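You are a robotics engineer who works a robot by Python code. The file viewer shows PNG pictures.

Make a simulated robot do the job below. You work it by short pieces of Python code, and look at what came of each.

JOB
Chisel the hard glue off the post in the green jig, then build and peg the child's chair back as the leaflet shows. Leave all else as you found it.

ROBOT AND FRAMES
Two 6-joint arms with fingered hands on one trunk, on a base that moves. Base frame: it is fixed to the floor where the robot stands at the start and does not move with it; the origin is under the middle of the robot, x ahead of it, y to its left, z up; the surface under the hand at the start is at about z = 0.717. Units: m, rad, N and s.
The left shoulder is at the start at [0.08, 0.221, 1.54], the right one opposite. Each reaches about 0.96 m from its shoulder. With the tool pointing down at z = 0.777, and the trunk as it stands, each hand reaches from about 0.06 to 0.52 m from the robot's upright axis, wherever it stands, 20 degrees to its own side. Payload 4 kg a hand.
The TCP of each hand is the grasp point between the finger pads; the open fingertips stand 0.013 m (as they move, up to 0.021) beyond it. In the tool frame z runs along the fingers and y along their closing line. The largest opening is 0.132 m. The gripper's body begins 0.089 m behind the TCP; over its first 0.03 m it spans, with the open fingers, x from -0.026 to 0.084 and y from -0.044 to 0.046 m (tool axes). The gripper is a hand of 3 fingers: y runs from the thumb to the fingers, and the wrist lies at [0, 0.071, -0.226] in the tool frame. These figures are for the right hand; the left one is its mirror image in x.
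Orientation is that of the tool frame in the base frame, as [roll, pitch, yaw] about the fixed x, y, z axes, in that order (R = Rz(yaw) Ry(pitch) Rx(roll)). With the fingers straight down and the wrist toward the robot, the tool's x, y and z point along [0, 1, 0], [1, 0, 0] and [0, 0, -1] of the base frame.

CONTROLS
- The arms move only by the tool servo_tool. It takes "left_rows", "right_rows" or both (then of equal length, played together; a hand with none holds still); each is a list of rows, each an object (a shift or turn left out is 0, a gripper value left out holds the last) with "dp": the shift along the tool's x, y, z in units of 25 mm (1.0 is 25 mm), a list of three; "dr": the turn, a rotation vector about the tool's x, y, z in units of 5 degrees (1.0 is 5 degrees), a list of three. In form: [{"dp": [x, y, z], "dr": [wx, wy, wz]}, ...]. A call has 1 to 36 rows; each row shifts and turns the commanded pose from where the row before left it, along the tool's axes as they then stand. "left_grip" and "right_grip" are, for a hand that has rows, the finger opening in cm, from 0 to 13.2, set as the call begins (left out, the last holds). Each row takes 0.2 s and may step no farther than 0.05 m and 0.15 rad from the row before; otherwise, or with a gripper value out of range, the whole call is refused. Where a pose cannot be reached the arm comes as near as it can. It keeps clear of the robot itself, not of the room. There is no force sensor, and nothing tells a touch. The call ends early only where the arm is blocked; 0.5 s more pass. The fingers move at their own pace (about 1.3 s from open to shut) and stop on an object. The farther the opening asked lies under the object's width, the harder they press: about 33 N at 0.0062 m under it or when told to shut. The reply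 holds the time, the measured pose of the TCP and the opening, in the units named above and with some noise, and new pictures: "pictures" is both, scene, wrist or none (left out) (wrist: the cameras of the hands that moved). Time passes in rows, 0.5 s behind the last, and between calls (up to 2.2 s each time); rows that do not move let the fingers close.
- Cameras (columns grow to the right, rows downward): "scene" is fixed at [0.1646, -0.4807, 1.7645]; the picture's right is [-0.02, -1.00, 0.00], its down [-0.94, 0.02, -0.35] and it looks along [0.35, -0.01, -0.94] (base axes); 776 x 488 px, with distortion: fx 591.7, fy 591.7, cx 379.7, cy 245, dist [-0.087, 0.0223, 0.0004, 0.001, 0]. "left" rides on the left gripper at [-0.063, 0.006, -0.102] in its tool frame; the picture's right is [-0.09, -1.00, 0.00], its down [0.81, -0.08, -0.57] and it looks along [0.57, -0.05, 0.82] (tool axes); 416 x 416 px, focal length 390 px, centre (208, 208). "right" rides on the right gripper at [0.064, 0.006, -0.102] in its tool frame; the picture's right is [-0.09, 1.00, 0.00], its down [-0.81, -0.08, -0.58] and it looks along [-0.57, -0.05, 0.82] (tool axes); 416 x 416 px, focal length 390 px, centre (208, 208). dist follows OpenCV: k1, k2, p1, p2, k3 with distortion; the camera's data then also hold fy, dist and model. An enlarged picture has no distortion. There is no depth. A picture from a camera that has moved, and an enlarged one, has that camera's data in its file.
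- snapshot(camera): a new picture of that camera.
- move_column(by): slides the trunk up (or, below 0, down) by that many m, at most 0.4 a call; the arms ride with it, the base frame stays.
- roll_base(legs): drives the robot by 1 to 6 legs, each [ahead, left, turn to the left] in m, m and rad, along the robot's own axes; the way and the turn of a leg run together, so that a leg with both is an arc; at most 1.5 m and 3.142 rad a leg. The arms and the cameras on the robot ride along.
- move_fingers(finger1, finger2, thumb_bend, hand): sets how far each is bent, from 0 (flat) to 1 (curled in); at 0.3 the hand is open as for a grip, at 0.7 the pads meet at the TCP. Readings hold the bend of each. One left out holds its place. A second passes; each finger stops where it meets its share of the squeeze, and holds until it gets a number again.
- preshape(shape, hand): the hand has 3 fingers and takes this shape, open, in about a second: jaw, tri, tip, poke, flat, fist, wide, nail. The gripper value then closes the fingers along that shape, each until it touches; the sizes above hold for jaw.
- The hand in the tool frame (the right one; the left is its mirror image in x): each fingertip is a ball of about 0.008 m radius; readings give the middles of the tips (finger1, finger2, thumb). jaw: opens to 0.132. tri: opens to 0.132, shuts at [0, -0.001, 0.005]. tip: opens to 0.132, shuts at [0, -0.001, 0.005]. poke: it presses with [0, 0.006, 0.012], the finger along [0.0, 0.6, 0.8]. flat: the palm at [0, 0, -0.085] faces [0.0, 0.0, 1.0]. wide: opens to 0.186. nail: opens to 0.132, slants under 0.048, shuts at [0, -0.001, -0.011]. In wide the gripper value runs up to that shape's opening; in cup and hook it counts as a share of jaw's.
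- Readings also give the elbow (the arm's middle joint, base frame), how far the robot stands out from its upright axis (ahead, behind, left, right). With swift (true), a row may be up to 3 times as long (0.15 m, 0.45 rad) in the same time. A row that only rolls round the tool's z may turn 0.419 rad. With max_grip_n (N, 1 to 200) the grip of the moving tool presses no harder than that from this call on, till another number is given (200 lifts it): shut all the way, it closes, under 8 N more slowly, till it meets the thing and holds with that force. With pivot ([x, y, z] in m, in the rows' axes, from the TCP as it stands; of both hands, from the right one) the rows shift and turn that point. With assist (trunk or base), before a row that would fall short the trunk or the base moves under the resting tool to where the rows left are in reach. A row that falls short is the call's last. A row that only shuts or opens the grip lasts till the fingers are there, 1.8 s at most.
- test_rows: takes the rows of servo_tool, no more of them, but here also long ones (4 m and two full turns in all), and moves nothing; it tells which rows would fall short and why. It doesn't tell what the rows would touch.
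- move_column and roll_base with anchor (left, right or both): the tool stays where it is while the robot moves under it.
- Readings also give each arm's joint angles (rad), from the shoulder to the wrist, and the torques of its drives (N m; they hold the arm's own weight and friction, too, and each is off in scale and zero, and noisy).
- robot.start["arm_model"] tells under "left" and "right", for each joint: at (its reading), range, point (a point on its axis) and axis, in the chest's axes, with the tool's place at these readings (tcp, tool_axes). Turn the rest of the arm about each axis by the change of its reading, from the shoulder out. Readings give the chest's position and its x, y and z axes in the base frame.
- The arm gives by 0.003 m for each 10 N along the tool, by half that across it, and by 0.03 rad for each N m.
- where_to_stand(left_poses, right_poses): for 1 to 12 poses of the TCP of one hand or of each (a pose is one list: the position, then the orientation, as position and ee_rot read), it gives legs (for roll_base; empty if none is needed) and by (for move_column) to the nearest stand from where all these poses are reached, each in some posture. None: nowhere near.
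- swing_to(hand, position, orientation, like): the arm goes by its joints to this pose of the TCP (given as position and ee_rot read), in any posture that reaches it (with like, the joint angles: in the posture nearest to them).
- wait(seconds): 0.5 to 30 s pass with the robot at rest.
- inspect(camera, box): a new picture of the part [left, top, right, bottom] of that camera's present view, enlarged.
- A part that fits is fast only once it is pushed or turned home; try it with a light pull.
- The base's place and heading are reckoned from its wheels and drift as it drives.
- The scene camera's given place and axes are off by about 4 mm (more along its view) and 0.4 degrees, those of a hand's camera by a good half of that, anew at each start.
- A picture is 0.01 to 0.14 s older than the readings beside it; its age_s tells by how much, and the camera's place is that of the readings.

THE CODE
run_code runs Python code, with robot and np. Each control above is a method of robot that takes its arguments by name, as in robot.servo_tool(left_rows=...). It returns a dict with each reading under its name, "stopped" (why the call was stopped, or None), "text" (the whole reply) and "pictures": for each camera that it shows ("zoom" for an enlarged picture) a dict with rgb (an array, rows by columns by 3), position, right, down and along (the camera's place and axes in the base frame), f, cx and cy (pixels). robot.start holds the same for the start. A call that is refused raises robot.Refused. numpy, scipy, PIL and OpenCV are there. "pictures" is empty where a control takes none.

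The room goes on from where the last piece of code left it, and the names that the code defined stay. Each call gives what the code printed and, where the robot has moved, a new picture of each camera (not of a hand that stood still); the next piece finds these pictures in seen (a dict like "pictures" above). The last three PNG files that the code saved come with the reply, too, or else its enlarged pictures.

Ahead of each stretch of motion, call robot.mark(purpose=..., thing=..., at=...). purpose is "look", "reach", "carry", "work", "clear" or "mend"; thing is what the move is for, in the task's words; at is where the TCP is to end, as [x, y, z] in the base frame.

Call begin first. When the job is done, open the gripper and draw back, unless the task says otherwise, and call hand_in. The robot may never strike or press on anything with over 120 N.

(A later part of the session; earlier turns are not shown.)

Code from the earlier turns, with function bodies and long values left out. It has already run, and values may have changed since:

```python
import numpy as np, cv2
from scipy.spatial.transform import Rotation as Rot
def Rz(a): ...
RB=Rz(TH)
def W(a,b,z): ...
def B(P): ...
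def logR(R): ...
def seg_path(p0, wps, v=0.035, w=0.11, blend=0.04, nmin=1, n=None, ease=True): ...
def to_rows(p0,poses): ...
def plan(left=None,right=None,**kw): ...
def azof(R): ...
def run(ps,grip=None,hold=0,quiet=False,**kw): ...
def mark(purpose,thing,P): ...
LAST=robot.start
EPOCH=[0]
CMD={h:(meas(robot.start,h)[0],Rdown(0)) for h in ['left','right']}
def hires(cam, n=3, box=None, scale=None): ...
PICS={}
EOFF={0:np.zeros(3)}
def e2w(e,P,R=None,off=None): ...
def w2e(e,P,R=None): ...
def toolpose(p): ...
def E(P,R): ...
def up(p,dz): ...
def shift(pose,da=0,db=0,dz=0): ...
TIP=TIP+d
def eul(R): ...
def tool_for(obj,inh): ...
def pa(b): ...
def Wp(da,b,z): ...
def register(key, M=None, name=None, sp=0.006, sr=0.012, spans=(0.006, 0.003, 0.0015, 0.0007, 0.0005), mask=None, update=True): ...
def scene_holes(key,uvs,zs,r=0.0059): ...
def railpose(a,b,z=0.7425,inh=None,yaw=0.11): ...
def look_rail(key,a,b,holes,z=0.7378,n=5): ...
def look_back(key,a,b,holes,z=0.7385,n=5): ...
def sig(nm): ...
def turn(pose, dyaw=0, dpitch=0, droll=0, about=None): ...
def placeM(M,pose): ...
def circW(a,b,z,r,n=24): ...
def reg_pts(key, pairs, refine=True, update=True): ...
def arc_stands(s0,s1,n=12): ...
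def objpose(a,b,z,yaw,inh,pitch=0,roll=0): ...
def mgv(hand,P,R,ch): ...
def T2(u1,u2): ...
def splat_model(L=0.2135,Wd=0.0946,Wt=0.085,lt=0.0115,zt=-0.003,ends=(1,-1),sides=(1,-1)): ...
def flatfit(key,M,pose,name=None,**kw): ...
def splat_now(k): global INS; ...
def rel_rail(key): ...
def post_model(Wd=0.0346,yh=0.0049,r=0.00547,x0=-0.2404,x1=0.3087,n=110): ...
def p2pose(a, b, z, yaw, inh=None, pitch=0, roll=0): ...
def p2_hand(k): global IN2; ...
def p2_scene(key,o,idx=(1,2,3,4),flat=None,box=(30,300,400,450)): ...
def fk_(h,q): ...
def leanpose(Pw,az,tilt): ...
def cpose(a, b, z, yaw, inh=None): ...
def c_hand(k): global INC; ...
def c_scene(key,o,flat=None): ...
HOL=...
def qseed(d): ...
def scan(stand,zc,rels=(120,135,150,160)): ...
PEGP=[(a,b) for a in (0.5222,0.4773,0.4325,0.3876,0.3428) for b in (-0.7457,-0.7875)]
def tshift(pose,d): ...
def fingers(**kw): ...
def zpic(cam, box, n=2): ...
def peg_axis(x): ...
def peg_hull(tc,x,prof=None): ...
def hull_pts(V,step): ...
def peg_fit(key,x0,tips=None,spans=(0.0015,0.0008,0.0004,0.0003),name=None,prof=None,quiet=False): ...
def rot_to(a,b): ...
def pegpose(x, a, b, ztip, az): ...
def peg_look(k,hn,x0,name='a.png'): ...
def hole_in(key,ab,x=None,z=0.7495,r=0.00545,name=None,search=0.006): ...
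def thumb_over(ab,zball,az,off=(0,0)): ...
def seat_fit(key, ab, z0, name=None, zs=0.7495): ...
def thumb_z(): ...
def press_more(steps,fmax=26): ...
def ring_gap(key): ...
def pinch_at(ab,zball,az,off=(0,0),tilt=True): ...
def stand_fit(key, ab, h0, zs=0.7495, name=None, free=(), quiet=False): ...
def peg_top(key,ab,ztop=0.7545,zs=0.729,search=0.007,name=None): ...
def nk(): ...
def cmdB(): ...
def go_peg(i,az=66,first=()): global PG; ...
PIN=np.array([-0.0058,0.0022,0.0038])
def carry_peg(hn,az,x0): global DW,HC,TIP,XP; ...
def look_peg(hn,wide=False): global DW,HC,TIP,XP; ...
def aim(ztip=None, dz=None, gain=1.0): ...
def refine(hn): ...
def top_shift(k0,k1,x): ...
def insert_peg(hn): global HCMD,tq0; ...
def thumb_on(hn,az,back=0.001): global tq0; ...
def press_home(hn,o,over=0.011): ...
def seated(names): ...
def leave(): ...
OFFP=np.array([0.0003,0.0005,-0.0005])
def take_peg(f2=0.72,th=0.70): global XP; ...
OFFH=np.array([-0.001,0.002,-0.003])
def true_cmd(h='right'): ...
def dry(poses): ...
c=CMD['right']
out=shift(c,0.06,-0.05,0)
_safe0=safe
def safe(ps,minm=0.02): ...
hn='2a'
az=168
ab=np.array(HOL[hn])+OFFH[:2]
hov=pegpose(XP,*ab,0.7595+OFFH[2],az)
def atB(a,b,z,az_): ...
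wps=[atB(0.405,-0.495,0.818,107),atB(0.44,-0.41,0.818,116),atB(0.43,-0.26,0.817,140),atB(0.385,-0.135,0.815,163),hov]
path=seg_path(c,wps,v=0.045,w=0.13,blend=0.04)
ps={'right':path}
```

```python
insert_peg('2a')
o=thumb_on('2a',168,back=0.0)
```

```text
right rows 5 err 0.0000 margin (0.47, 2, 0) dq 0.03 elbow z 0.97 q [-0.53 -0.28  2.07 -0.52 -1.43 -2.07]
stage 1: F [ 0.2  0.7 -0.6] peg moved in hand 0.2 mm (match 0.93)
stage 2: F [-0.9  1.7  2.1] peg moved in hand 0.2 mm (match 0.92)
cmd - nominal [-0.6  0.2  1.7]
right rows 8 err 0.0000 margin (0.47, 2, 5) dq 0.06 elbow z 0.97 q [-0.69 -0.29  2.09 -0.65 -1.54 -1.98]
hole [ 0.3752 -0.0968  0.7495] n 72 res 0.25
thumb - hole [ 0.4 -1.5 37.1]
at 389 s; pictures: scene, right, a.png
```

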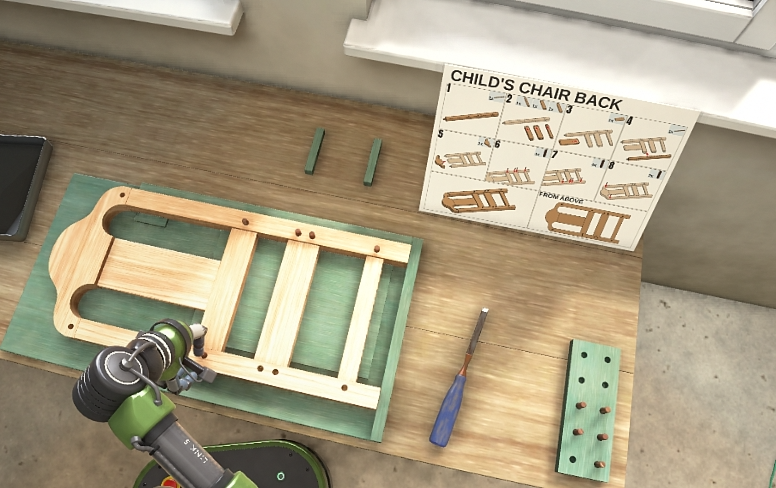

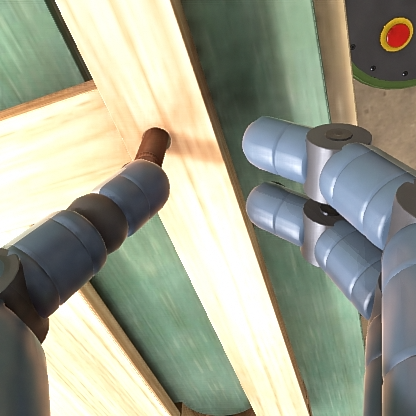

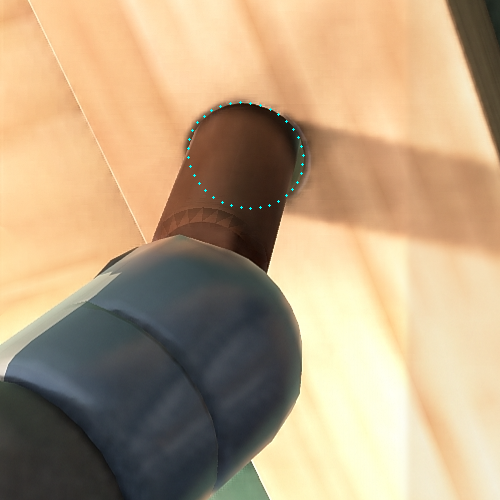

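```python
F,X=press_home('2a',o,over=0.009)
```

```text
right rows 7 err 0.0000 margin (0.47, 4, 0) dq 0.02 elbow z 0.97 q [-0.7  -0.29  2.02 -0.65 -1.48 -1.93]
F [ 0.7 -1.4 21.4] thumb [ 0.3738 -0.095   0.7723] z read 0.7748
at 391 s; pictures: scene, right, a.png
```

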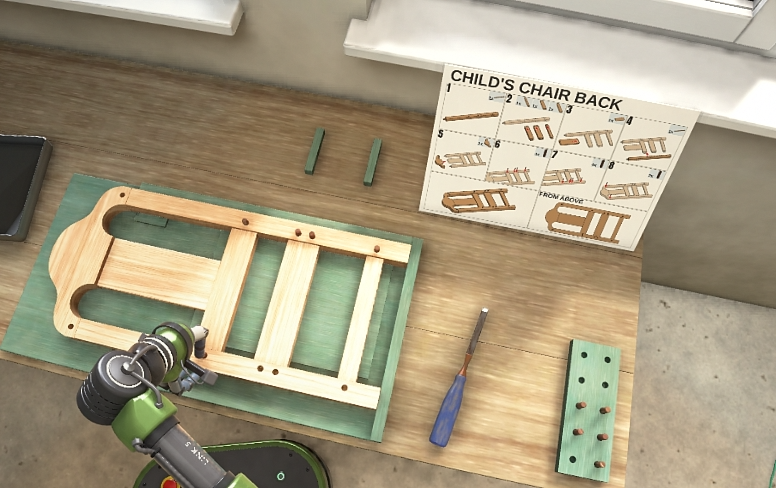

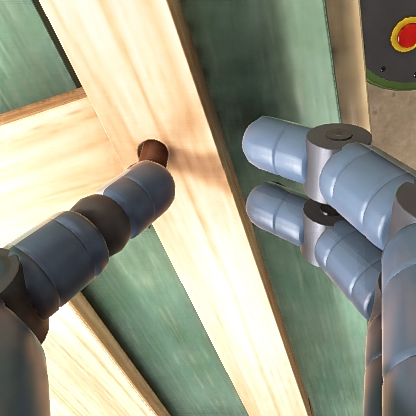

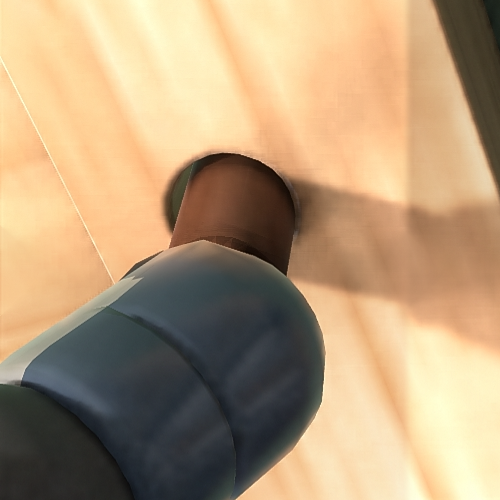

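```python
def bowed(c,g,z0,z1,amin=0.44,e0=0.035,e1=0.04):
    # waypoints from c to g at travel height, kept out at a>=amin where they pass the shoulder
    n=np.linalg.norm((g[0]-c[0])[:2]); ua=w2e(EPOCH[0],W(1,0,0))[0] if False else Rz(-EOFF[EPOCH[0]][2])@RB[:,0]
    S=np.linspace(e0/n,1-e1/n,6); out=[]
    pc=B(e2w(EPOCH[0],*c)[0]); pg=B(e2w(EPOCH[0],*g)[0]); bs=lambda s: np.sin(np.pi*s)**0.9
    need=0
    for s in np.linspace(0.15,0.85,15):
        p=pc+(pg-pc)*s
        if -0.52<p[1]<-0.36: need=max(need,(amin-0.25*abs(p[1]+0.42)-p[0])/bs(s))
    for j,s in enumerate(S):
        P=c[0]+(g[0]-c[0])*s+ua*need*bs(s); P=np.r_[P[:2],z0+(z1-z0)*j/5]
        out.append((P,Rot.from_rotvec(logR(g[1]@c[1].T)*s).as_matrix()@c[1]))
    return out
def go_peg(i,az=66,first=(),amin=0.43):
    global PG
    ab=np.array(PEGP[i]); hov=pinch_at(ab,0.7715+OFFP[2],az,OFFP[:2]); c=first[-1] if first else CMD['right']
    wps=list(first)+bowed(c,hov,max(0.802,c[0][2]),0.803,amin,0.04,0.045)+[hov]
    ps=plan(right=wps,v=0.045,w=0.13,blend=0.04); safe(ps)
    mark('reach','peg',up(hov,-0.024)[0]); run(ps,quiet=True)
    if 'out of reach' in LAST['text']: raise RuntimeError(LAST['text'])
    k=nk(); PICS[k]=hires('right',4,box=(130,70,290,245)); y,e=peg_top(k,ab,name='a.png'); tp=toolpose(k); d=np.r_[y,0.7545-0.0075]-B(tp[0]+tp[1]@PIN); print('to go',(d*1000).round(1),'z read',LAST['right_position'][2],'cam',tp[0][2].round(4))
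    PG=dict(i=i,d=d,y=y,e=e,az=az)
def carry_peg(hn,az,x0,amin=0.44):
    global XP,HC,TIP,DW
    c=CMD['right']; ab=np.array(HOL[hn])+OFFH[:2]; hov=pegpose(x0,*ab,0.7595+OFFH[2],az)
    l1=up(c,0.032)
    path=[up(c,0.003),up(c,0.011),up(c,0.021),l1]+seg_path(l1,bowed(c,hov,0.812,0.818,amin,0.03,0.04)+[hov],v=0.045,w=0.13,blend=0.035)
    ps={'right':path}; safe(ps)
    mark('carry','peg',up(hov,-0.03)[0]); run(ps,quiet=True)
    if 'out of reach' in LAST['text']: raise RuntimeError(LAST['text'])
    XP=np.array(x0); look_peg(hn,wide=True)
print(OFFP); OFFP=np.array([OFFP[0]-0.0003,OFFP[1]-0.0015,OFFP[2]-0.002])
go_peg(9,66,first=leave())
seated(['2a'])
```

```text
[ 0.0003  0.0005 -0.0005]
right rows 19 err 0.0000 margin (0.34, 2, 5) dq 0.18 elbow z 0.97 q [ 1.44  0.25  1.47 -0.45 -1.29 -2.22]
Traceback (most recent call last):
  File "code236", line 33, in <module>
    go_peg(9,66,first=leave())
    ~~~~~~^^^^^^^^^^^^^^^^^^^^
  File "code236", line 18, in go_peg
    ps=plan(right=wps,v=0.045,w=0.13,blend=0.04); safe(ps)
                                                  ~~~~^^^^
  File "code232", line 7, in safe
    if 'every row is in reach' not in t: raise RuntimeError(t[:300])
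                                         ^^^^^^^^^^^^^^^^^^^^^^^^^^^
RuntimeError: right hand would fall short: row 8, 9, 10 (row 8: the arm would meet the robot's body; short by 0.017 m and 0.052 rad; another posture of the arm reaches the last pose; with assist the robot looks for a place from which the rows are in reach)
right fingertips at the last pose, as now bent (base fram
at 391 s; pictures: scene
```

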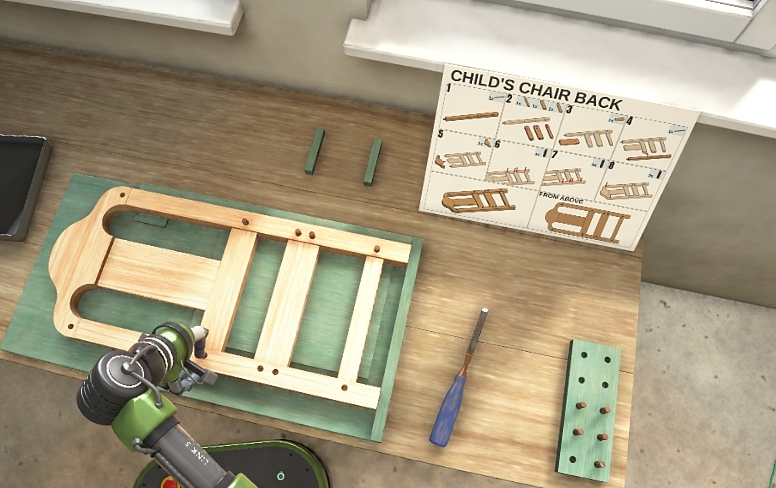

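```python
go_peg(9,66,first=leave(),amin=0.46)
seated(['2a'])
```

```text
right rows 19 err 0.0000 margin (0.38, 2, 4) dq 0.17 elbow z 0.97 q [ 1.44  0.25  1.47 -0.45 -1.29 -2.22]
peg at [ 0.3431 -0.7889] res 0.03 53
to go [  0.4   0.2 -21.2] z read 0.7712 cam 0.7715
2a proud 14.4 mm, side -0.4, res 0.03
at 396 s; pictures: scene, right, a.png, b.png
```

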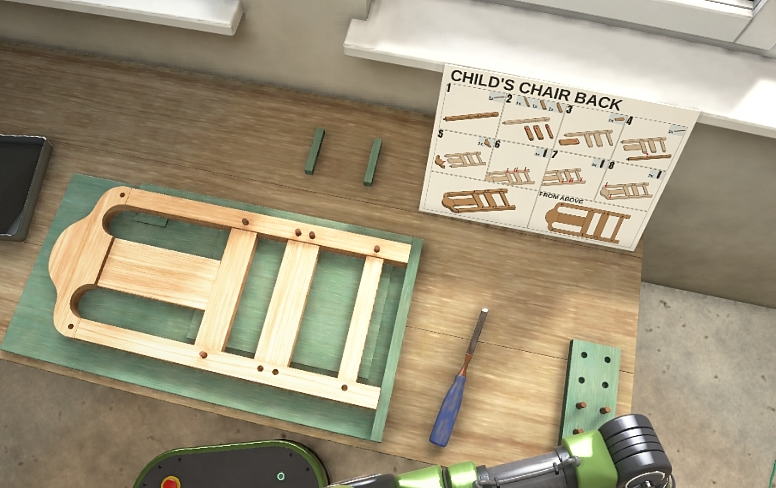

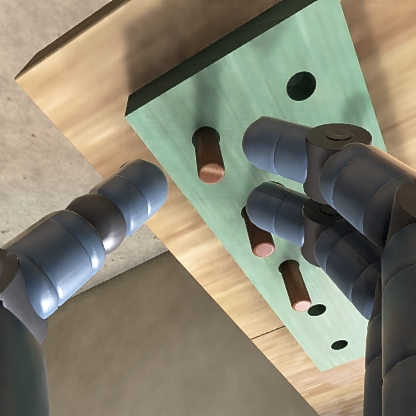

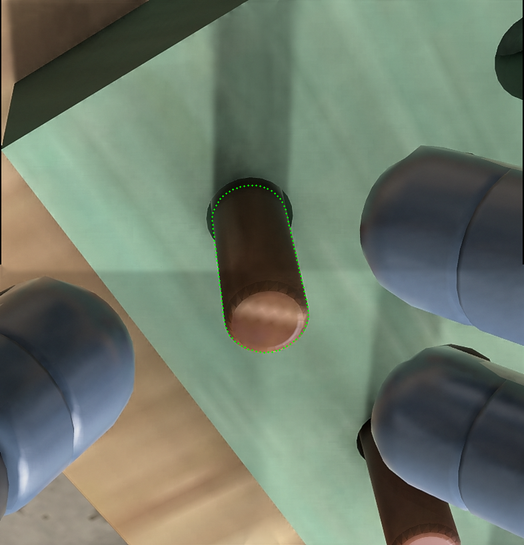

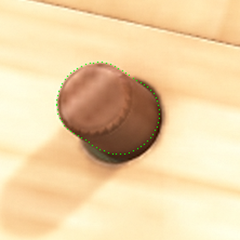

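```python
OFFP[2]+=0.002
take_peg()
```

```text
right rows 4 err 0.0000 margin (0.42, 0, 0) dq 0.02 elbow z 0.99 q [ 1.44  0.24  1.42 -0.46 -1.23 -2.2 ]
peg at [ 0.3436 -0.7891] res 0.06 62
peg - pinch (tool) [-0.3 -1.2  2. ] z read 0.7522 cam 0.7524
tips [[0.0123, 0.0195, 0.0047], [-0.0121, 0.0095, 0.0053], [0.0, -0.0097, 0.005]] bend [0.63, 0.69, 0.7] stopped None t 398.7
nominal [-6.5  1.6 -1.7] [ 3.2 -4.5]
at 399 s; pictures: scene, right, a.png
```

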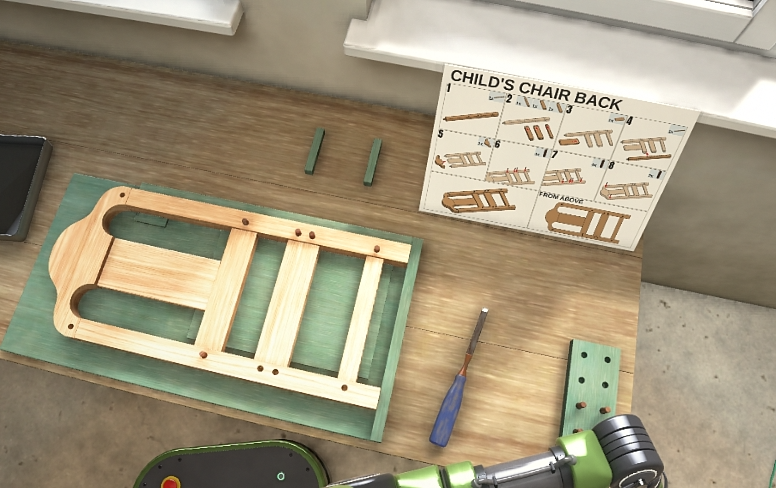

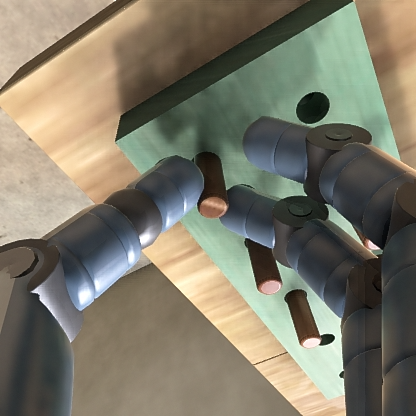

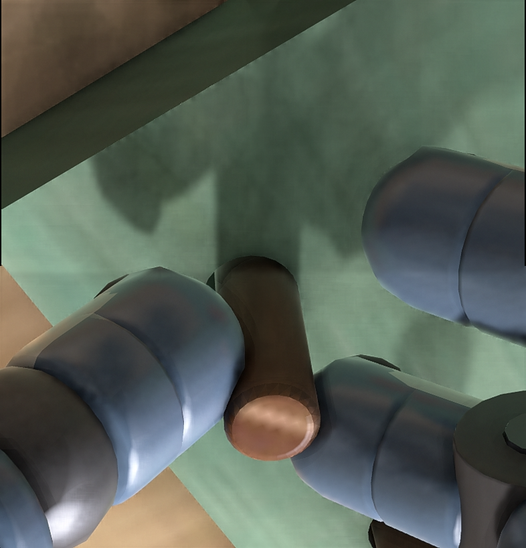

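```python
OFFH=np.array([-0.0006,0.0004,0.0005])
x0=np.array([-0.0058,0.0028,-0.0022,np.tan(np.radians(3)),np.tan(np.radians(-4.5))])
carry_peg('2b',152,x0,amin=0.45)
```

```text
right rows 20 err 0.0000 margin (0.29, 2, 17) dq 0.17 elbow z 0.97 q [-0.27 -0.44  2.24 -0.52 -1.45 -2.07]
peg top [-6.1  2.8 -3.2] tip [-4.2 -0.3 37.4] tilt [ 2.7 -4.4] med 0.03 p90 0.10 mm 123
hole [ 0.3748 -0.198   0.7495] n 55 res 0.07
lean [-0.   0.5] offset mm [ -0.6  -0.8 -12. ] z read 0.7978 cam 0.7985 [[-0.0119, 0.0111, 0.0056], [0.0, -0.0076, 0.004]]
at 404 s; pictures: scene, right, a.png
```

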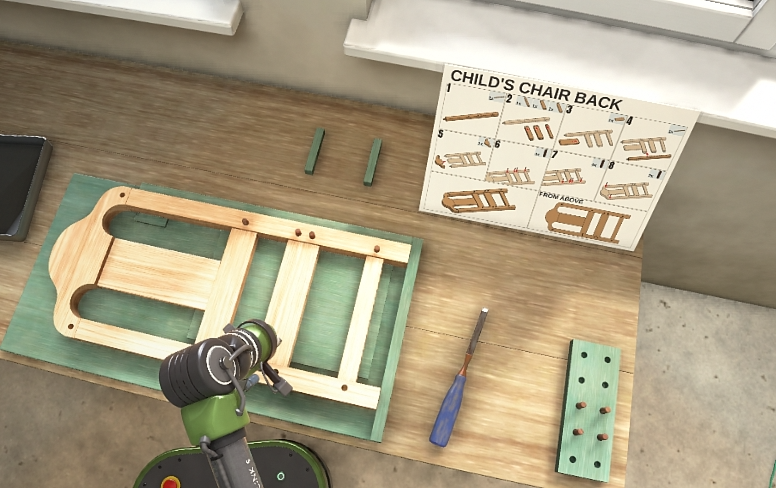

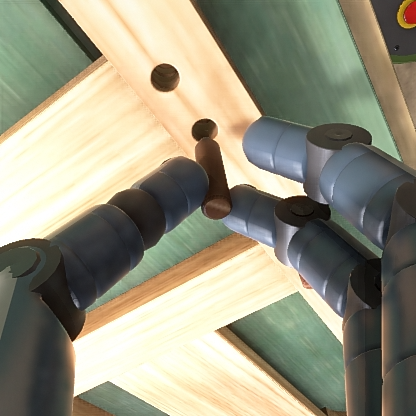

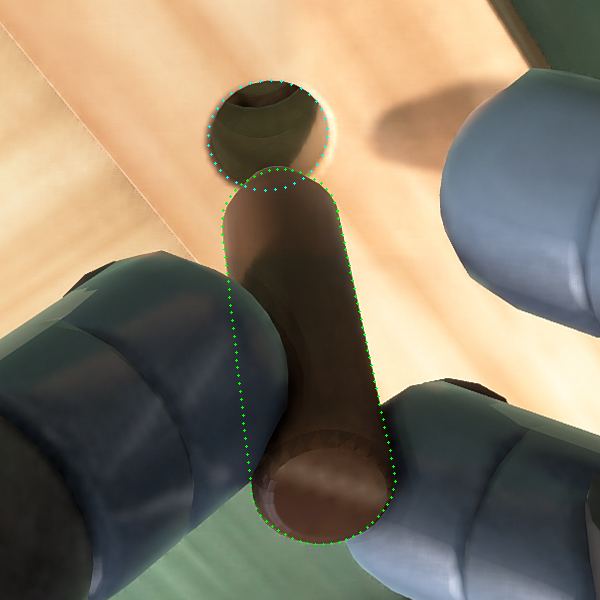

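```python
insert_peg('2b')
o=thumb_on('2b',152,back=0.0)
```

```text
right rows 5 err 0.0000 margin (0.34, 2, 0) dq 0.02 elbow z 0.99 q [-0.27 -0.44  2.18 -0.53 -1.41 -2.05]
stage 1: F [-0.8 -0.3  2.1] peg moved in hand 0.0 mm (match 0.74)
stage 2: F [-1.8  0.4  2.5] peg moved in hand 0.2 mm (match 0.70)
cmd - nominal [-1.   0.1 -0.5]
right rows 8 err 0.0000 margin (0.36, 2, 5) dq 0.08 elbow z 0.99 q [-0.47 -0.44  2.19 -0.66 -1.53 -1.91]
hole [ 0.3751 -0.1978  0.7495] n 72 res 0.24
thumb - hole [-1.1 -1.2 35.3]
at 409 s; pictures: scene, right, a.png
```

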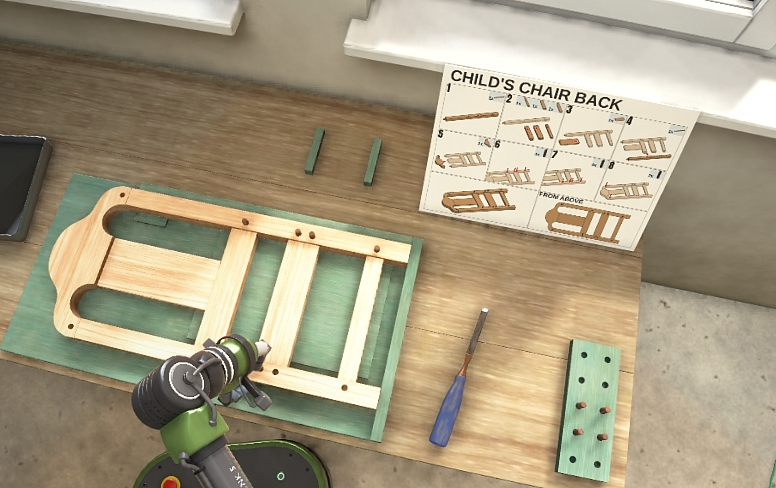

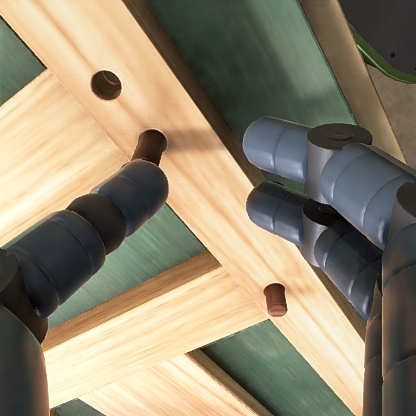

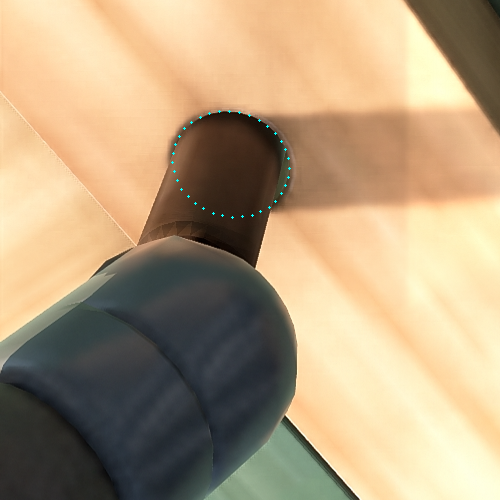

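```python
F,X=press_home('2b',o,over=0.010)
```

```text
right rows 7 err 0.0000 margin (0.38, 2, 0) dq 0.02 elbow z 0.99 q [-0.47 -0.44  2.13 -0.67 -1.48 -1.86]
F [-0.2 -2.8 24.9] thumb [ 0.3747 -0.1956  0.7732] z read 0.7749
at 411 s; pictures: scene, right, a.png
```

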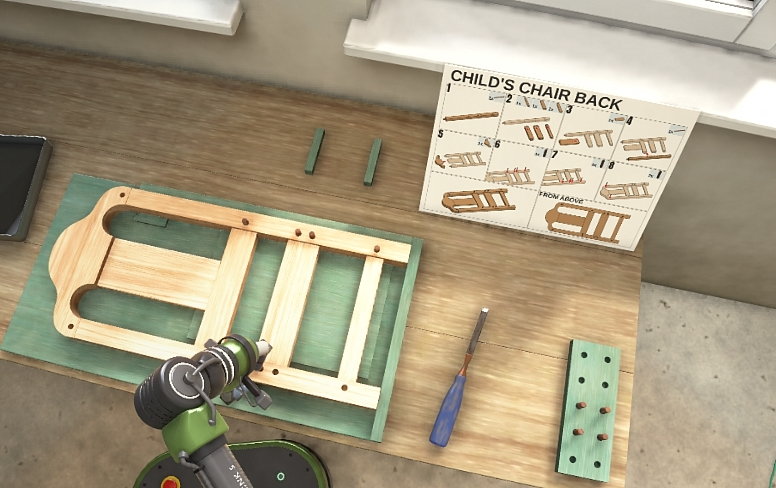

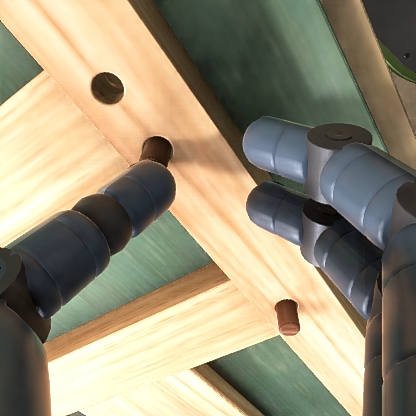

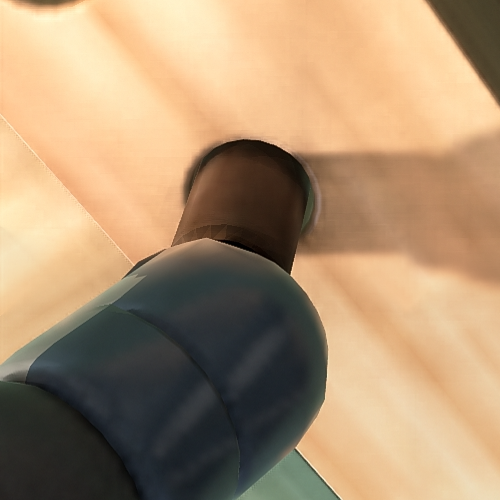

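```python
def go_try(i,az,amins=(0.44,0.455,0.47,0.49)):
    for am in amins:
        try: go_peg(i,az,first=leave(),amin=am); return
        except RuntimeError as ex:
            if 'would fall short' not in str(ex): raise
            print(am,str(ex)[:90])
go_try(6,64)
seated(['2a','2b'])
```

```text
right rows 16 err 0.0000 margin (0.33, 2, 2) dq 0.19 elbow z 0.97 q [ 1.31  0.21  1.52 -0.51 -1.38 -2.08]
peg at [ 0.3879 -0.7468] res 0.03 52
to go [  1.6  -1.8 -25. ] z read 0.7748 cam 0.7753
2a proud 14.4 mm, side -0.3, res 0.02
2b proud 13.1 mm, side -0.5, res 0.02
at 415 s; pictures: scene, right, a.png, b.png
```

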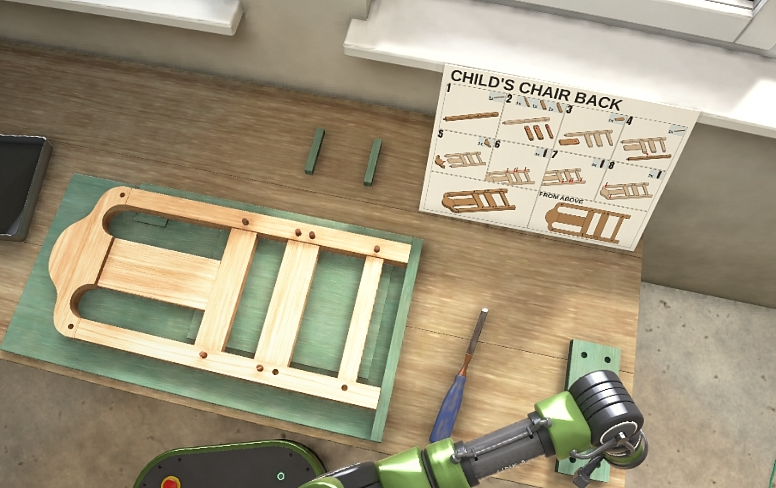

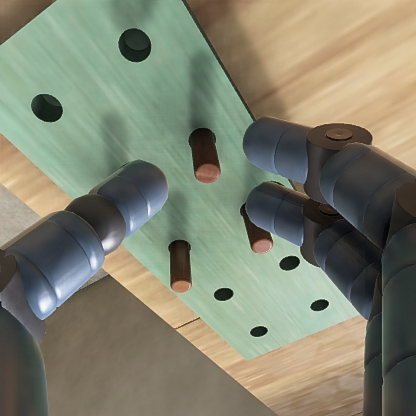

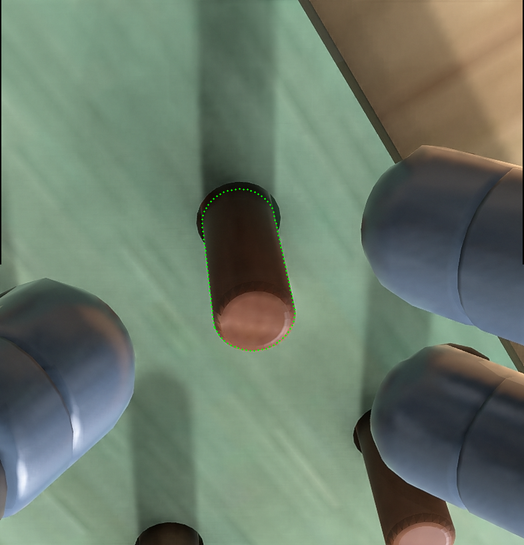

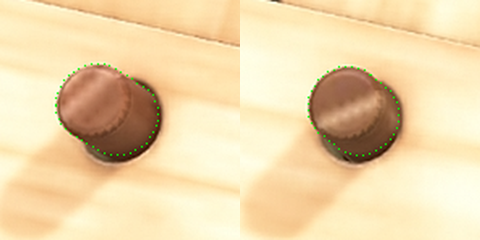

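```python
take_peg()
x0=np.array([-0.0058,0.0028,-0.004,np.tan(np.radians(3)),np.tan(np.radians(-4))])
c=CMD['right']
for hn,azs in (('2c',(155,165,172)),('2d',(80,88,95,102))):
    for az in azs:
        hov=pegpose(x0,*HOL[hn],0.7595,az); ov=thumb_over(np.array(HOL[hn]),0.7495+0.0345,az)
        print(hn,az,dry([up(c,0.04)]+bowed(c,hov,0.812,0.818,0.45)+[hov,up(hov,-0.03),up(hov,-0.01),ov,up(ov,-0.024),up(ov,0.005)])[:170])
```

```text
right rows 4 err 0.0000 margin (0.56, 0, 3) dq 0.04 elbow z 0.98 q [ 1.31  0.21  1.45 -0.52 -1.31 -2.04]
peg at [ 0.387  -0.7473] res 0.03 64
peg - pinch (tool) [ 0.5  0.7 -1.2] z read 0.7491 cam 0.749
tips [[0.0123, 0.0195, 0.0047], [-0.0128, 0.0092, 0.0047], [-0.0011, -0.0086, 0.0048]] bend [0.63, 0.69, 0.7] stopped None t 418.1
nominal [-5.6  3.5 -4.9] [ 3.  -4.7]
2c 155 every row is in reach
2c 165 right hand would fall short: row 7, 8, 9, 10, 11, 12, 13 (row 7: the arm would meet the robot's body; short by 0.07 m and 0.227 rad; another posture of the arm reaches th
2c 172 right hand would fall short: row 7, 8, 9, 10, 11, 12, 13 (row 7: the arm would meet the robot's body; short by 0.071 m and 0.244 rad; another posture of the arm reaches t
2d 80 every row is in reach
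2d 88 every row is in reach
2d 95 right hand would fall short: row 8, 9, 10 (row 8: the arm would meet the robot's body; short by 0.029 m and 0.017 rad; another posture of the arm reaches the last pose; w
2d 102 right hand would fall short: row 8, 9, 10 (row 8: the arm would meet the robot's body; short by 0.035 m and 0.035 rad; another posture of the arm reaches the last pose; w
at 418 s; pictures: scene, right, a.png
```

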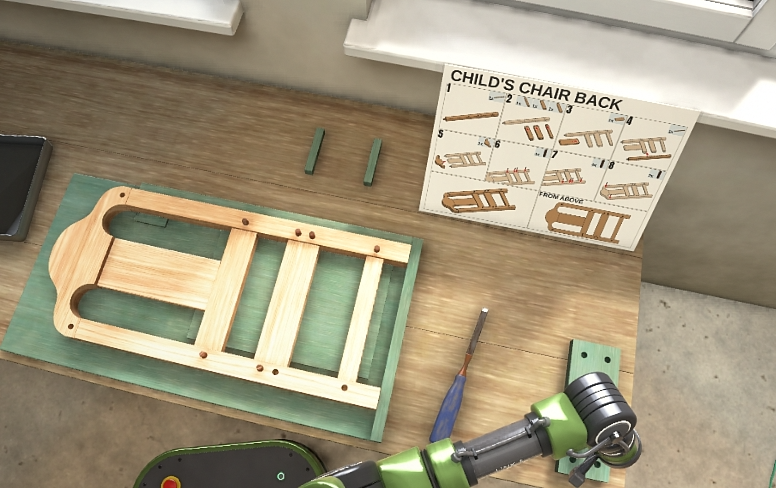

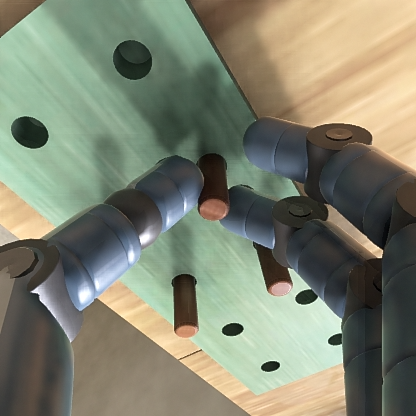

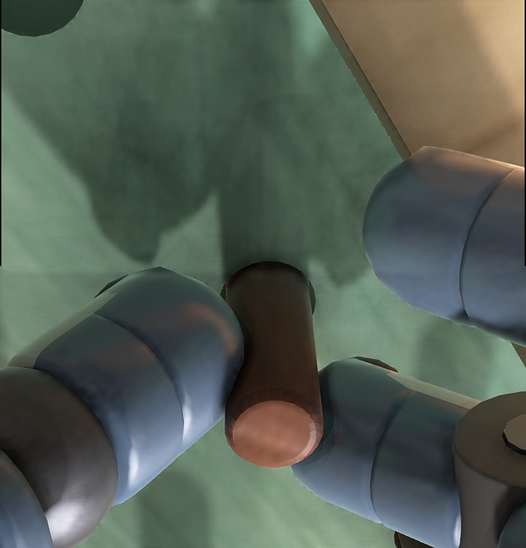

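```python
x0=np.array([-0.0055,0.003,-0.0052,np.tan(np.radians(3)),np.tan(np.radians(-4))]); XP=x0.copy()
hn='2c'; az=165; OFFH=np.array([-0.001,0.0001,-0.0015])
hov=pegpose(x0,*(np.array(HOL[hn])+OFFH[:2]),0.7595+OFFH[2],az); ov=thumb_over(np.array(HOL[hn]),0.7495+0.0345,az)
l1=up(c,0.032)
wps=[atB(0.397,-0.715,0.812,69),atB(0.445,-0.55,0.815,97),atB(0.46,-0.40,0.817,124),atB(0.445,-0.29,0.818,147),atB(0.405,-0.238,0.814,161),hov]
path=[up(c,0.003),up(c,0.011),up(c,0.021),l1]+seg_path(l1,wps,v=0.045,w=0.13,blend=0.035)
print(len(path),dry(path+[up(hov,-0.03),up(hov,-0.01),ov,up(ov,-0.024),up(ov,0.005)]))
for da,db in ((-0.004,0),(0,-0.004),(-0.004,-0.004)):
    h2=shift(hov,da,db,0); print(da,db,dry(path+[h2,up(h2,-0.03),up(h2,-0.01),shift(ov,da,db,0),shift(ov,da,db,-0.024)])[:150])
```

```text
20 every row is in reach
-0.004 0 every row is in reach
0 -0.004 every row is in reach
-0.004 -0.004 every row is in reach
at 418 s; pictures: scene
```

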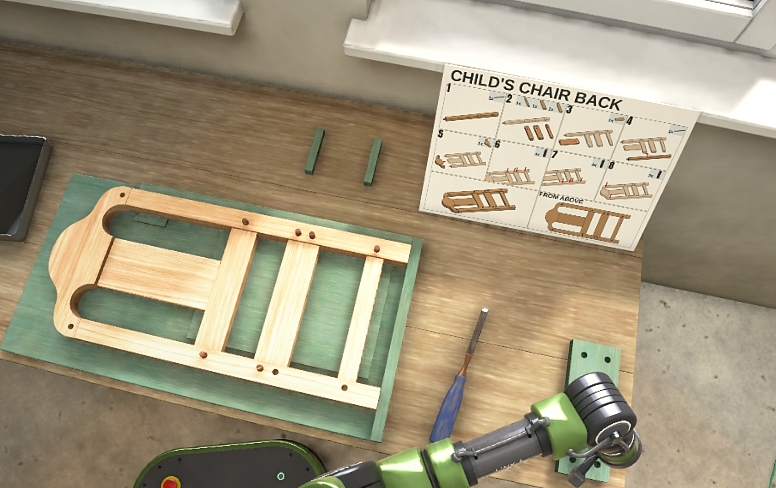

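```python
mark('carry','peg',up(hov,-0.03)[0])
ps={'right':path}; safe(ps); run(ps,quiet=True)
if 'out of reach' in LAST['text']: raise RuntimeError(LAST['text'])
look_peg(hn,wide=True)
```

```text
right rows 20 err 0.0000 margin (0.3, 2, 18) dq 0.12 elbow z 0.97 q [-0.11 -0.5   2.26 -0.37 -1.25 -2.4 ]
peg top [-5.5  4.2 -5.3] tip [-2.  -0.1 35.1] tilt [ 4.9 -6.1] med 0.04 p90 0.18 mm 136
hole [ 0.376  -0.2237  0.7495] n 43 res 0.05
lean [ 1.3 -2.3] offset mm [ -2.2   3.5 -10.1] z read 0.7932 cam 0.7945 [[-0.0113, 0.0107, 0.0048], [0.0003, -0.0081, 0.0038]]
at 423 s; pictures: scene, right, a.png
```

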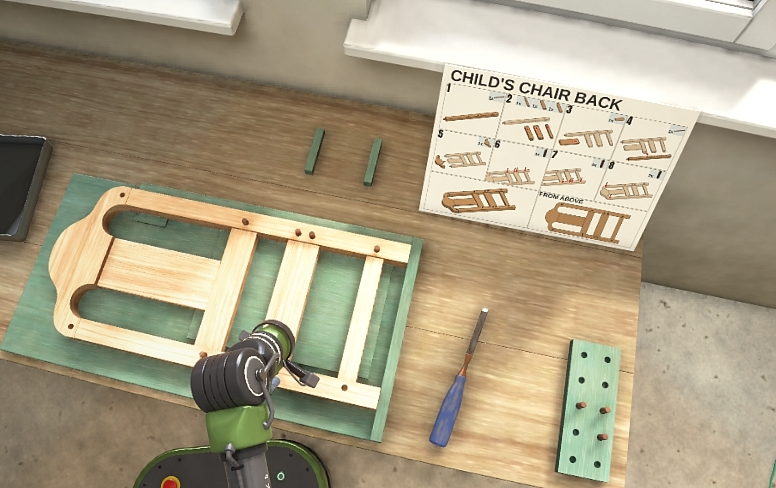

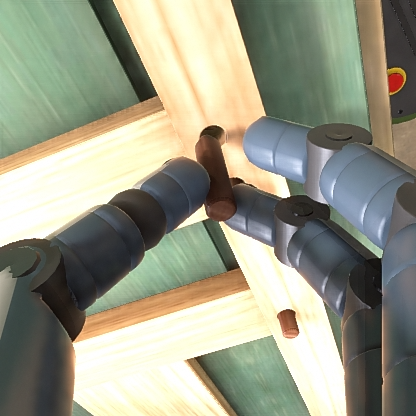

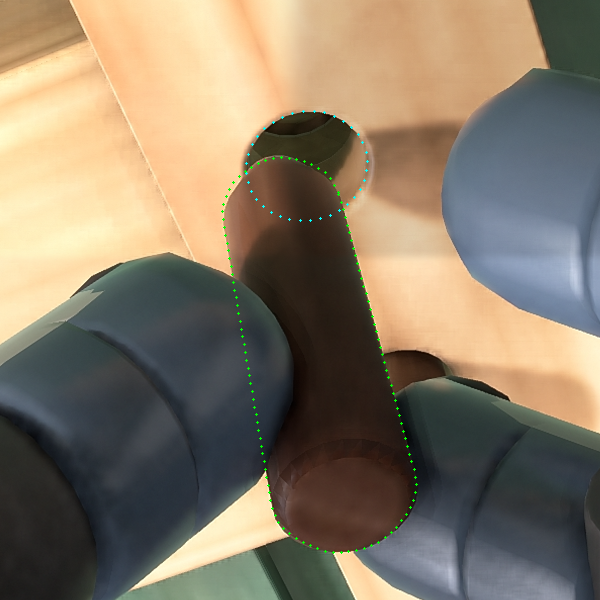

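```python
refine('2c')
```

```text
right rows 4 err 0.0000 margin (0.31, 2, 0) dq 0.02 elbow z 1.00 q [-0.06 -0.5   2.24 -0.31 -1.22 -2.43]
peg top [-5.2  4.3 -5.7] tip [-2.  -0.  34.7] tilt [ 4.5 -6. ] med 0.04 p90 0.15 mm 136
hole [ 0.3749 -0.2245  0.7495] n 41 res 0.10
lean [0.3 0.3] offset mm [ 1.7 -0.2 -3.5] z read 0.7876 cam 0.7872 [[-0.0113, 0.0107, 0.0048], [0.0003, -0.0081, 0.0038]]
at 425 s; pictures: scene, right, a.png
```

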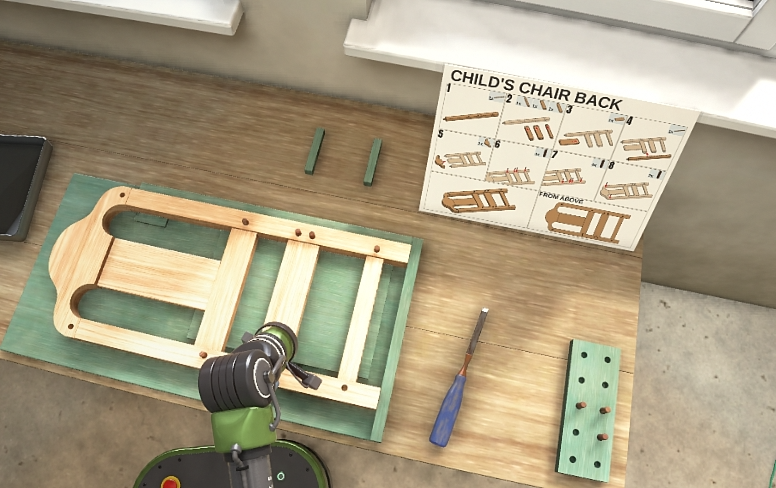

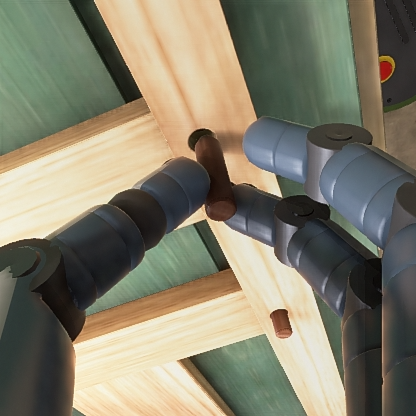

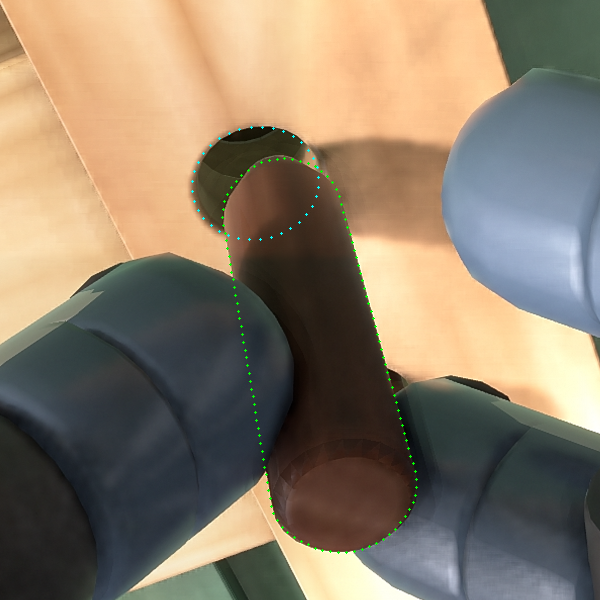

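```python
insert_peg('2c')
o=thumb_on('2c',165,back=0.0)
```

```text
right rows 5 err 0.0000 margin (0.33, 2, 0) dq 0.02 elbow z 1.00 q [-0.06 -0.5   2.21 -0.31 -1.2  -2.43]
stage 1: F [-0.4  0.3  0.5] peg moved in hand 0.1 mm (match 0.93)
stage 2: F [-0.4 -0.4  1.7] peg moved in hand 0.2 mm (match 0.84)
cmd - nominal [-1.5  1.6  0. ]
right rows 8 err 0.0000 margin (0.31, 2, 6) dq 0.10 elbow z 1.00 q [-0.33 -0.55  2.26 -0.56 -1.28 -2.18]
hole [ 0.3749 -0.2239  0.7495] n 72 res 0.18
thumb - hole [-1.8 -0.1 34.1]
at 429 s; pictures: scene, right, a.png
```

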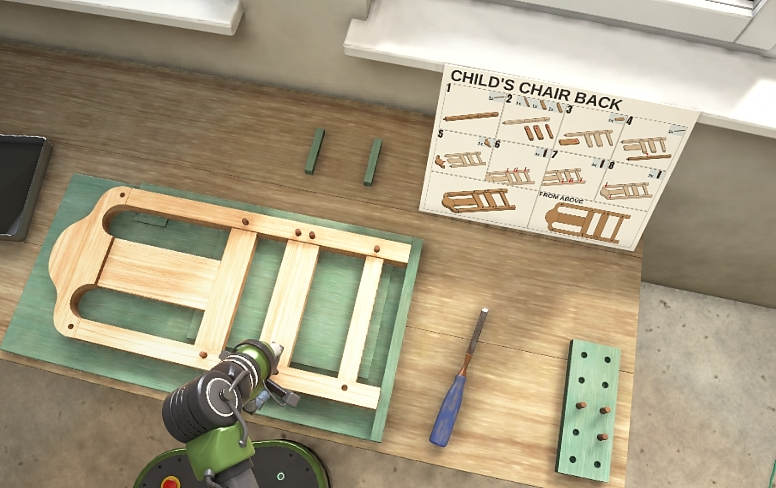

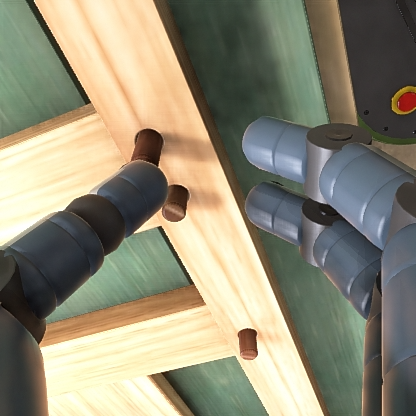

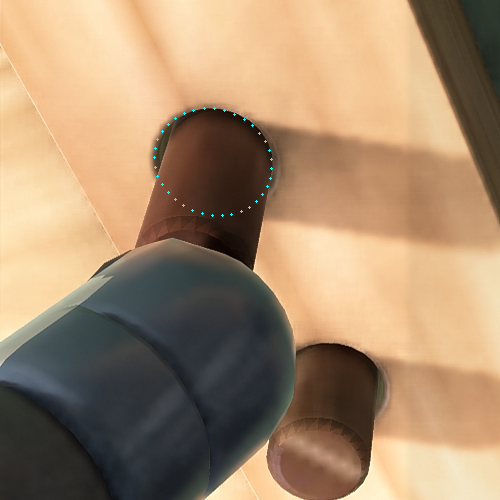

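```python
F,X=press_home('2c',o,over=0.010)
```

```text
right rows 7 err 0.0000 margin (0.32, 2, 0) dq 0.02 elbow z 1.00 q [-0.33 -0.55  2.19 -0.57 -1.23 -2.15]
F [ 1.7 -3.3 21.9] thumb [ 0.376  -0.2239  0.7729] z read 0.7758
at 431 s; pictures: scene, right, a.png
```

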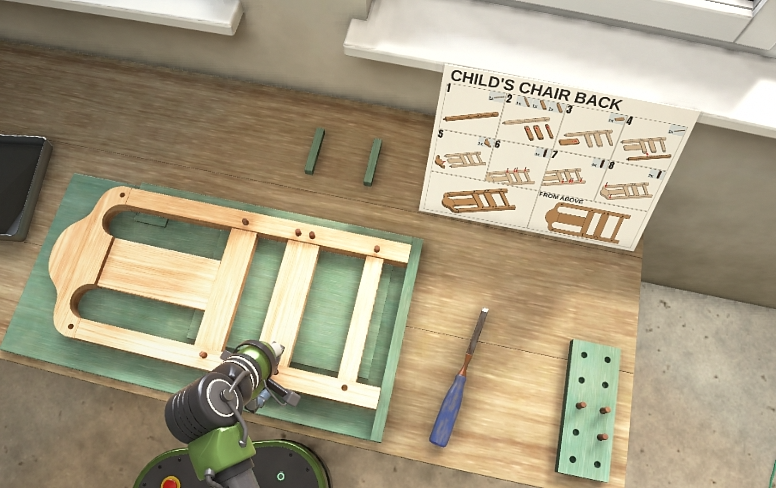

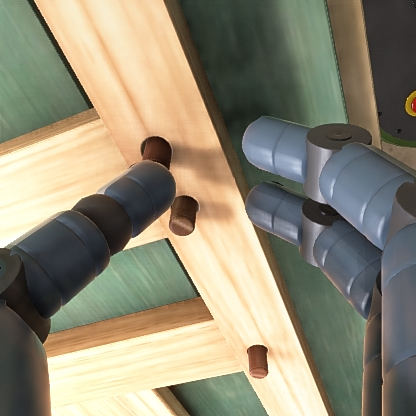

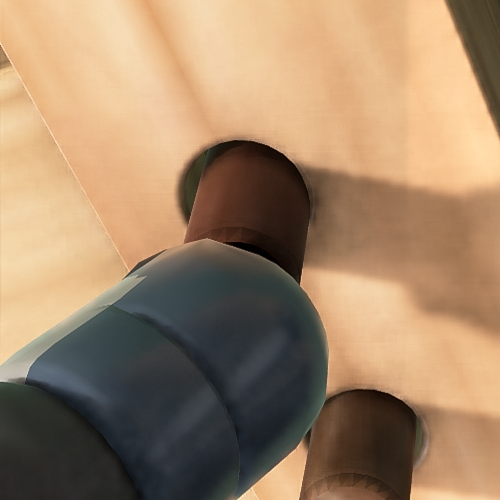

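```python
def go_peg2(i,az,mids):
    # mids: (a,b,z) of the TCP; the hand turns evenly along the way
    global PG
    ab=np.array(PEGP[i]); hov=pinch_at(ab,0.7715+OFFP[2],az,OFFP[:2]); c=leave()[0]
    Ps=[c[0]]+[E(W(*m),np.eye(3))[0] for m in mids]+[hov[0]]; L=np.cumsum(np.linalg.norm(np.diff(Ps,axis=0),axis=1)); L/=L[-1]
    wps=[c]+[(P,Rot.from_rotvec(logR(hov[1]@c[1].T)*s).as_matrix()@c[1]) for P,s in zip(Ps[1:-1],L)]+[hov]
    ps=plan(right=wps,v=0.045,w=0.13,blend=0.04); safe(ps)
    mark('reach','peg',up(hov,-0.024)[0]); run(ps,quiet=True)
    if 'out of reach' in LAST['text']: raise RuntimeError(LAST['text'])
    k=nk(); PICS[k]=hires('right',4,box=(130,70,290,245)); y,e=peg_top(k,ab,name='a.png'); tp=toolpose(k); d=np.r_[y,0.7545-0.0075]-B(tp[0]+tp[1]@PIN); print('to go',(d*1000).round(1),'z read',LAST['right_position'][2],'cam',tp[0][2].round(4))
    PG=dict(i=i,d=d,y=y,e=e,az=az)
print(B(e2w(EPOCH[0],*CMD['right'])[0]))
go_peg2(7,68,[(0.385,-0.23,0.803),(0.435,-0.30,0.803),(0.455,-0.42,0.803),(0.44,-0.58,0.803),(0.40,-0.745,0.803)])
seated(['2a','2b','2c'])
```

```text
[ 0.3537 -0.2195  0.7665]
right rows 17 err 0.0000 margin (0.31, 2, 1) dq 0.17 elbow z 0.97 q [ 1.36  0.3   1.39 -0.47 -1.29 -2.17]
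peg at [ 0.3883 -0.7905] res 0.03 52
to go [ -1.8   1.7 -21.8] z read 0.7727 cam 0.7722
2a proud 14.3 mm, side -0.2, res 0.06
2b proud 13.1 mm, side -0.1, res 0.01
2c proud 14.6 mm, side -0.3, res 0.01
at 435 s; pictures: scene, right, a.png, b.png
```

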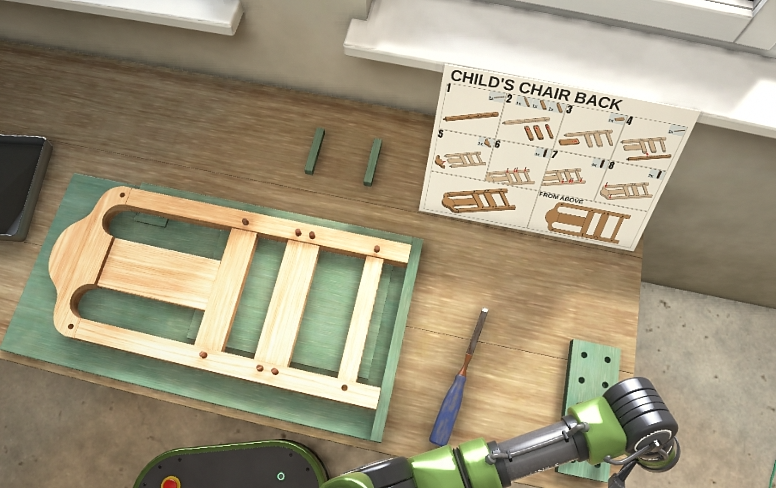

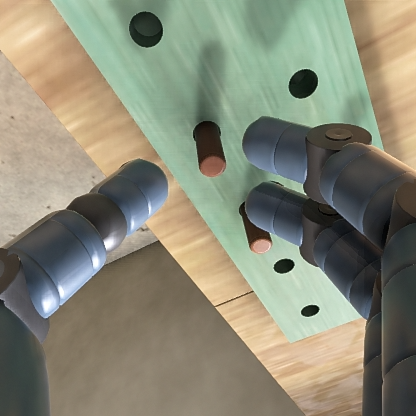

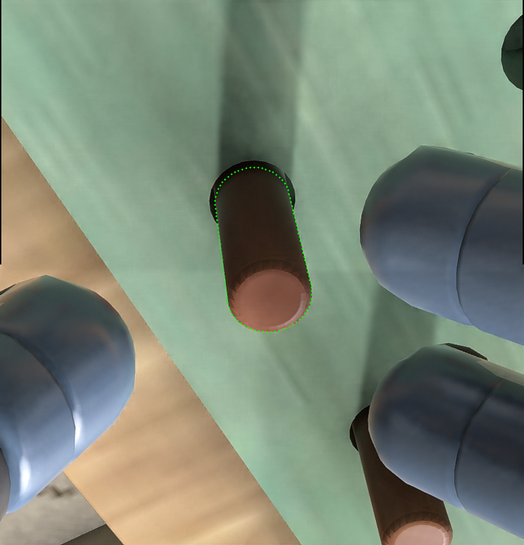

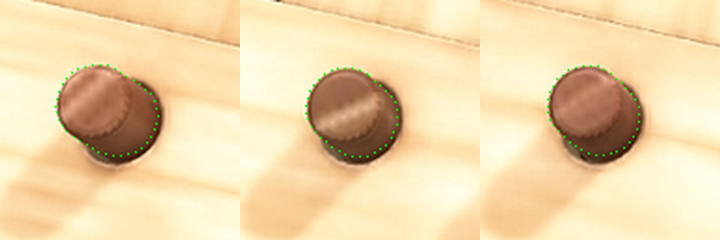

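```python
PG['d'][2]-=0.001
take_peg()
x0=np.array([-0.0062,0.003,-0.0035,np.tan(np.radians(3)),np.tan(np.radians(-4.5))]); XP=x0.copy(); c=CMD['right']; hn='2d'
OFFH=np.array([-0.001,0.001,-0.001])
for az in (76,80,84,88):
    hov=pegpose(x0,*(np.array(HOL[hn])+OFFH[:2]),0.7595+OFFH[2],az); ov=thumb_over(np.array(HOL[hn]),0.7495+0.0345,az); l1=up(c,0.032)
    wps=[atB(0.393,-0.757,0.812,69),atB(0.42,-0.58,0.815,69+(az-69)*0.45),atB(0.42,-0.45,0.818,69+(az-69)*0.8),atB(0.393,-0.38,0.815,az),hov]
    path=[up(c,0.003),up(c,0.011),up(c,0.021),l1]+seg_path(l1,wps,v=0.045,w=0.13,blend=0.035)
    print(az,len(path),dry(path+[up(hov,-0.03),up(hov,-0.01),ov,up(ov,-0.024),up(ov,0.005)])[:140])
    for da,db in ((-0.005,0),(0,-0.005),(0,0.005)):
        h2=shift(hov,da,db,0); print('   ',da,db,dry(path+[h2,up(h2,-0.03),up(h2,-0.01),shift(ov,da,db,0),shift(ov,da,db,-0.024)])[:120])
```

```text
right rows 4 err 0.0000 margin (0.5, 0, 0) dq 0.02 elbow z 1.00 q [ 1.37  0.29  1.35 -0.48 -1.24 -2.14]
peg at [ 0.387  -0.7886] res 0.08 62
peg - pinch (tool) [-2.3 -2.7  0.6] z read 0.751 cam 0.7511
Traceback (most recent call last):
  File "code250", line 2, in <module>
    take_peg()
    ~~~~~~~~^^
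  File "code211", line 6, in take_peg
    if np.abs(o[:2]).max()>0.0027 or e>0.15: save(PICS[k],'a.png'); raise RuntimeError('not centred')
                                                                    ^^^^^^^^^^^^^^^^^^^^^^^^^^^^^^^^^
RuntimeError: not centred
at 437 s; pictures: scene, right, a.png
```

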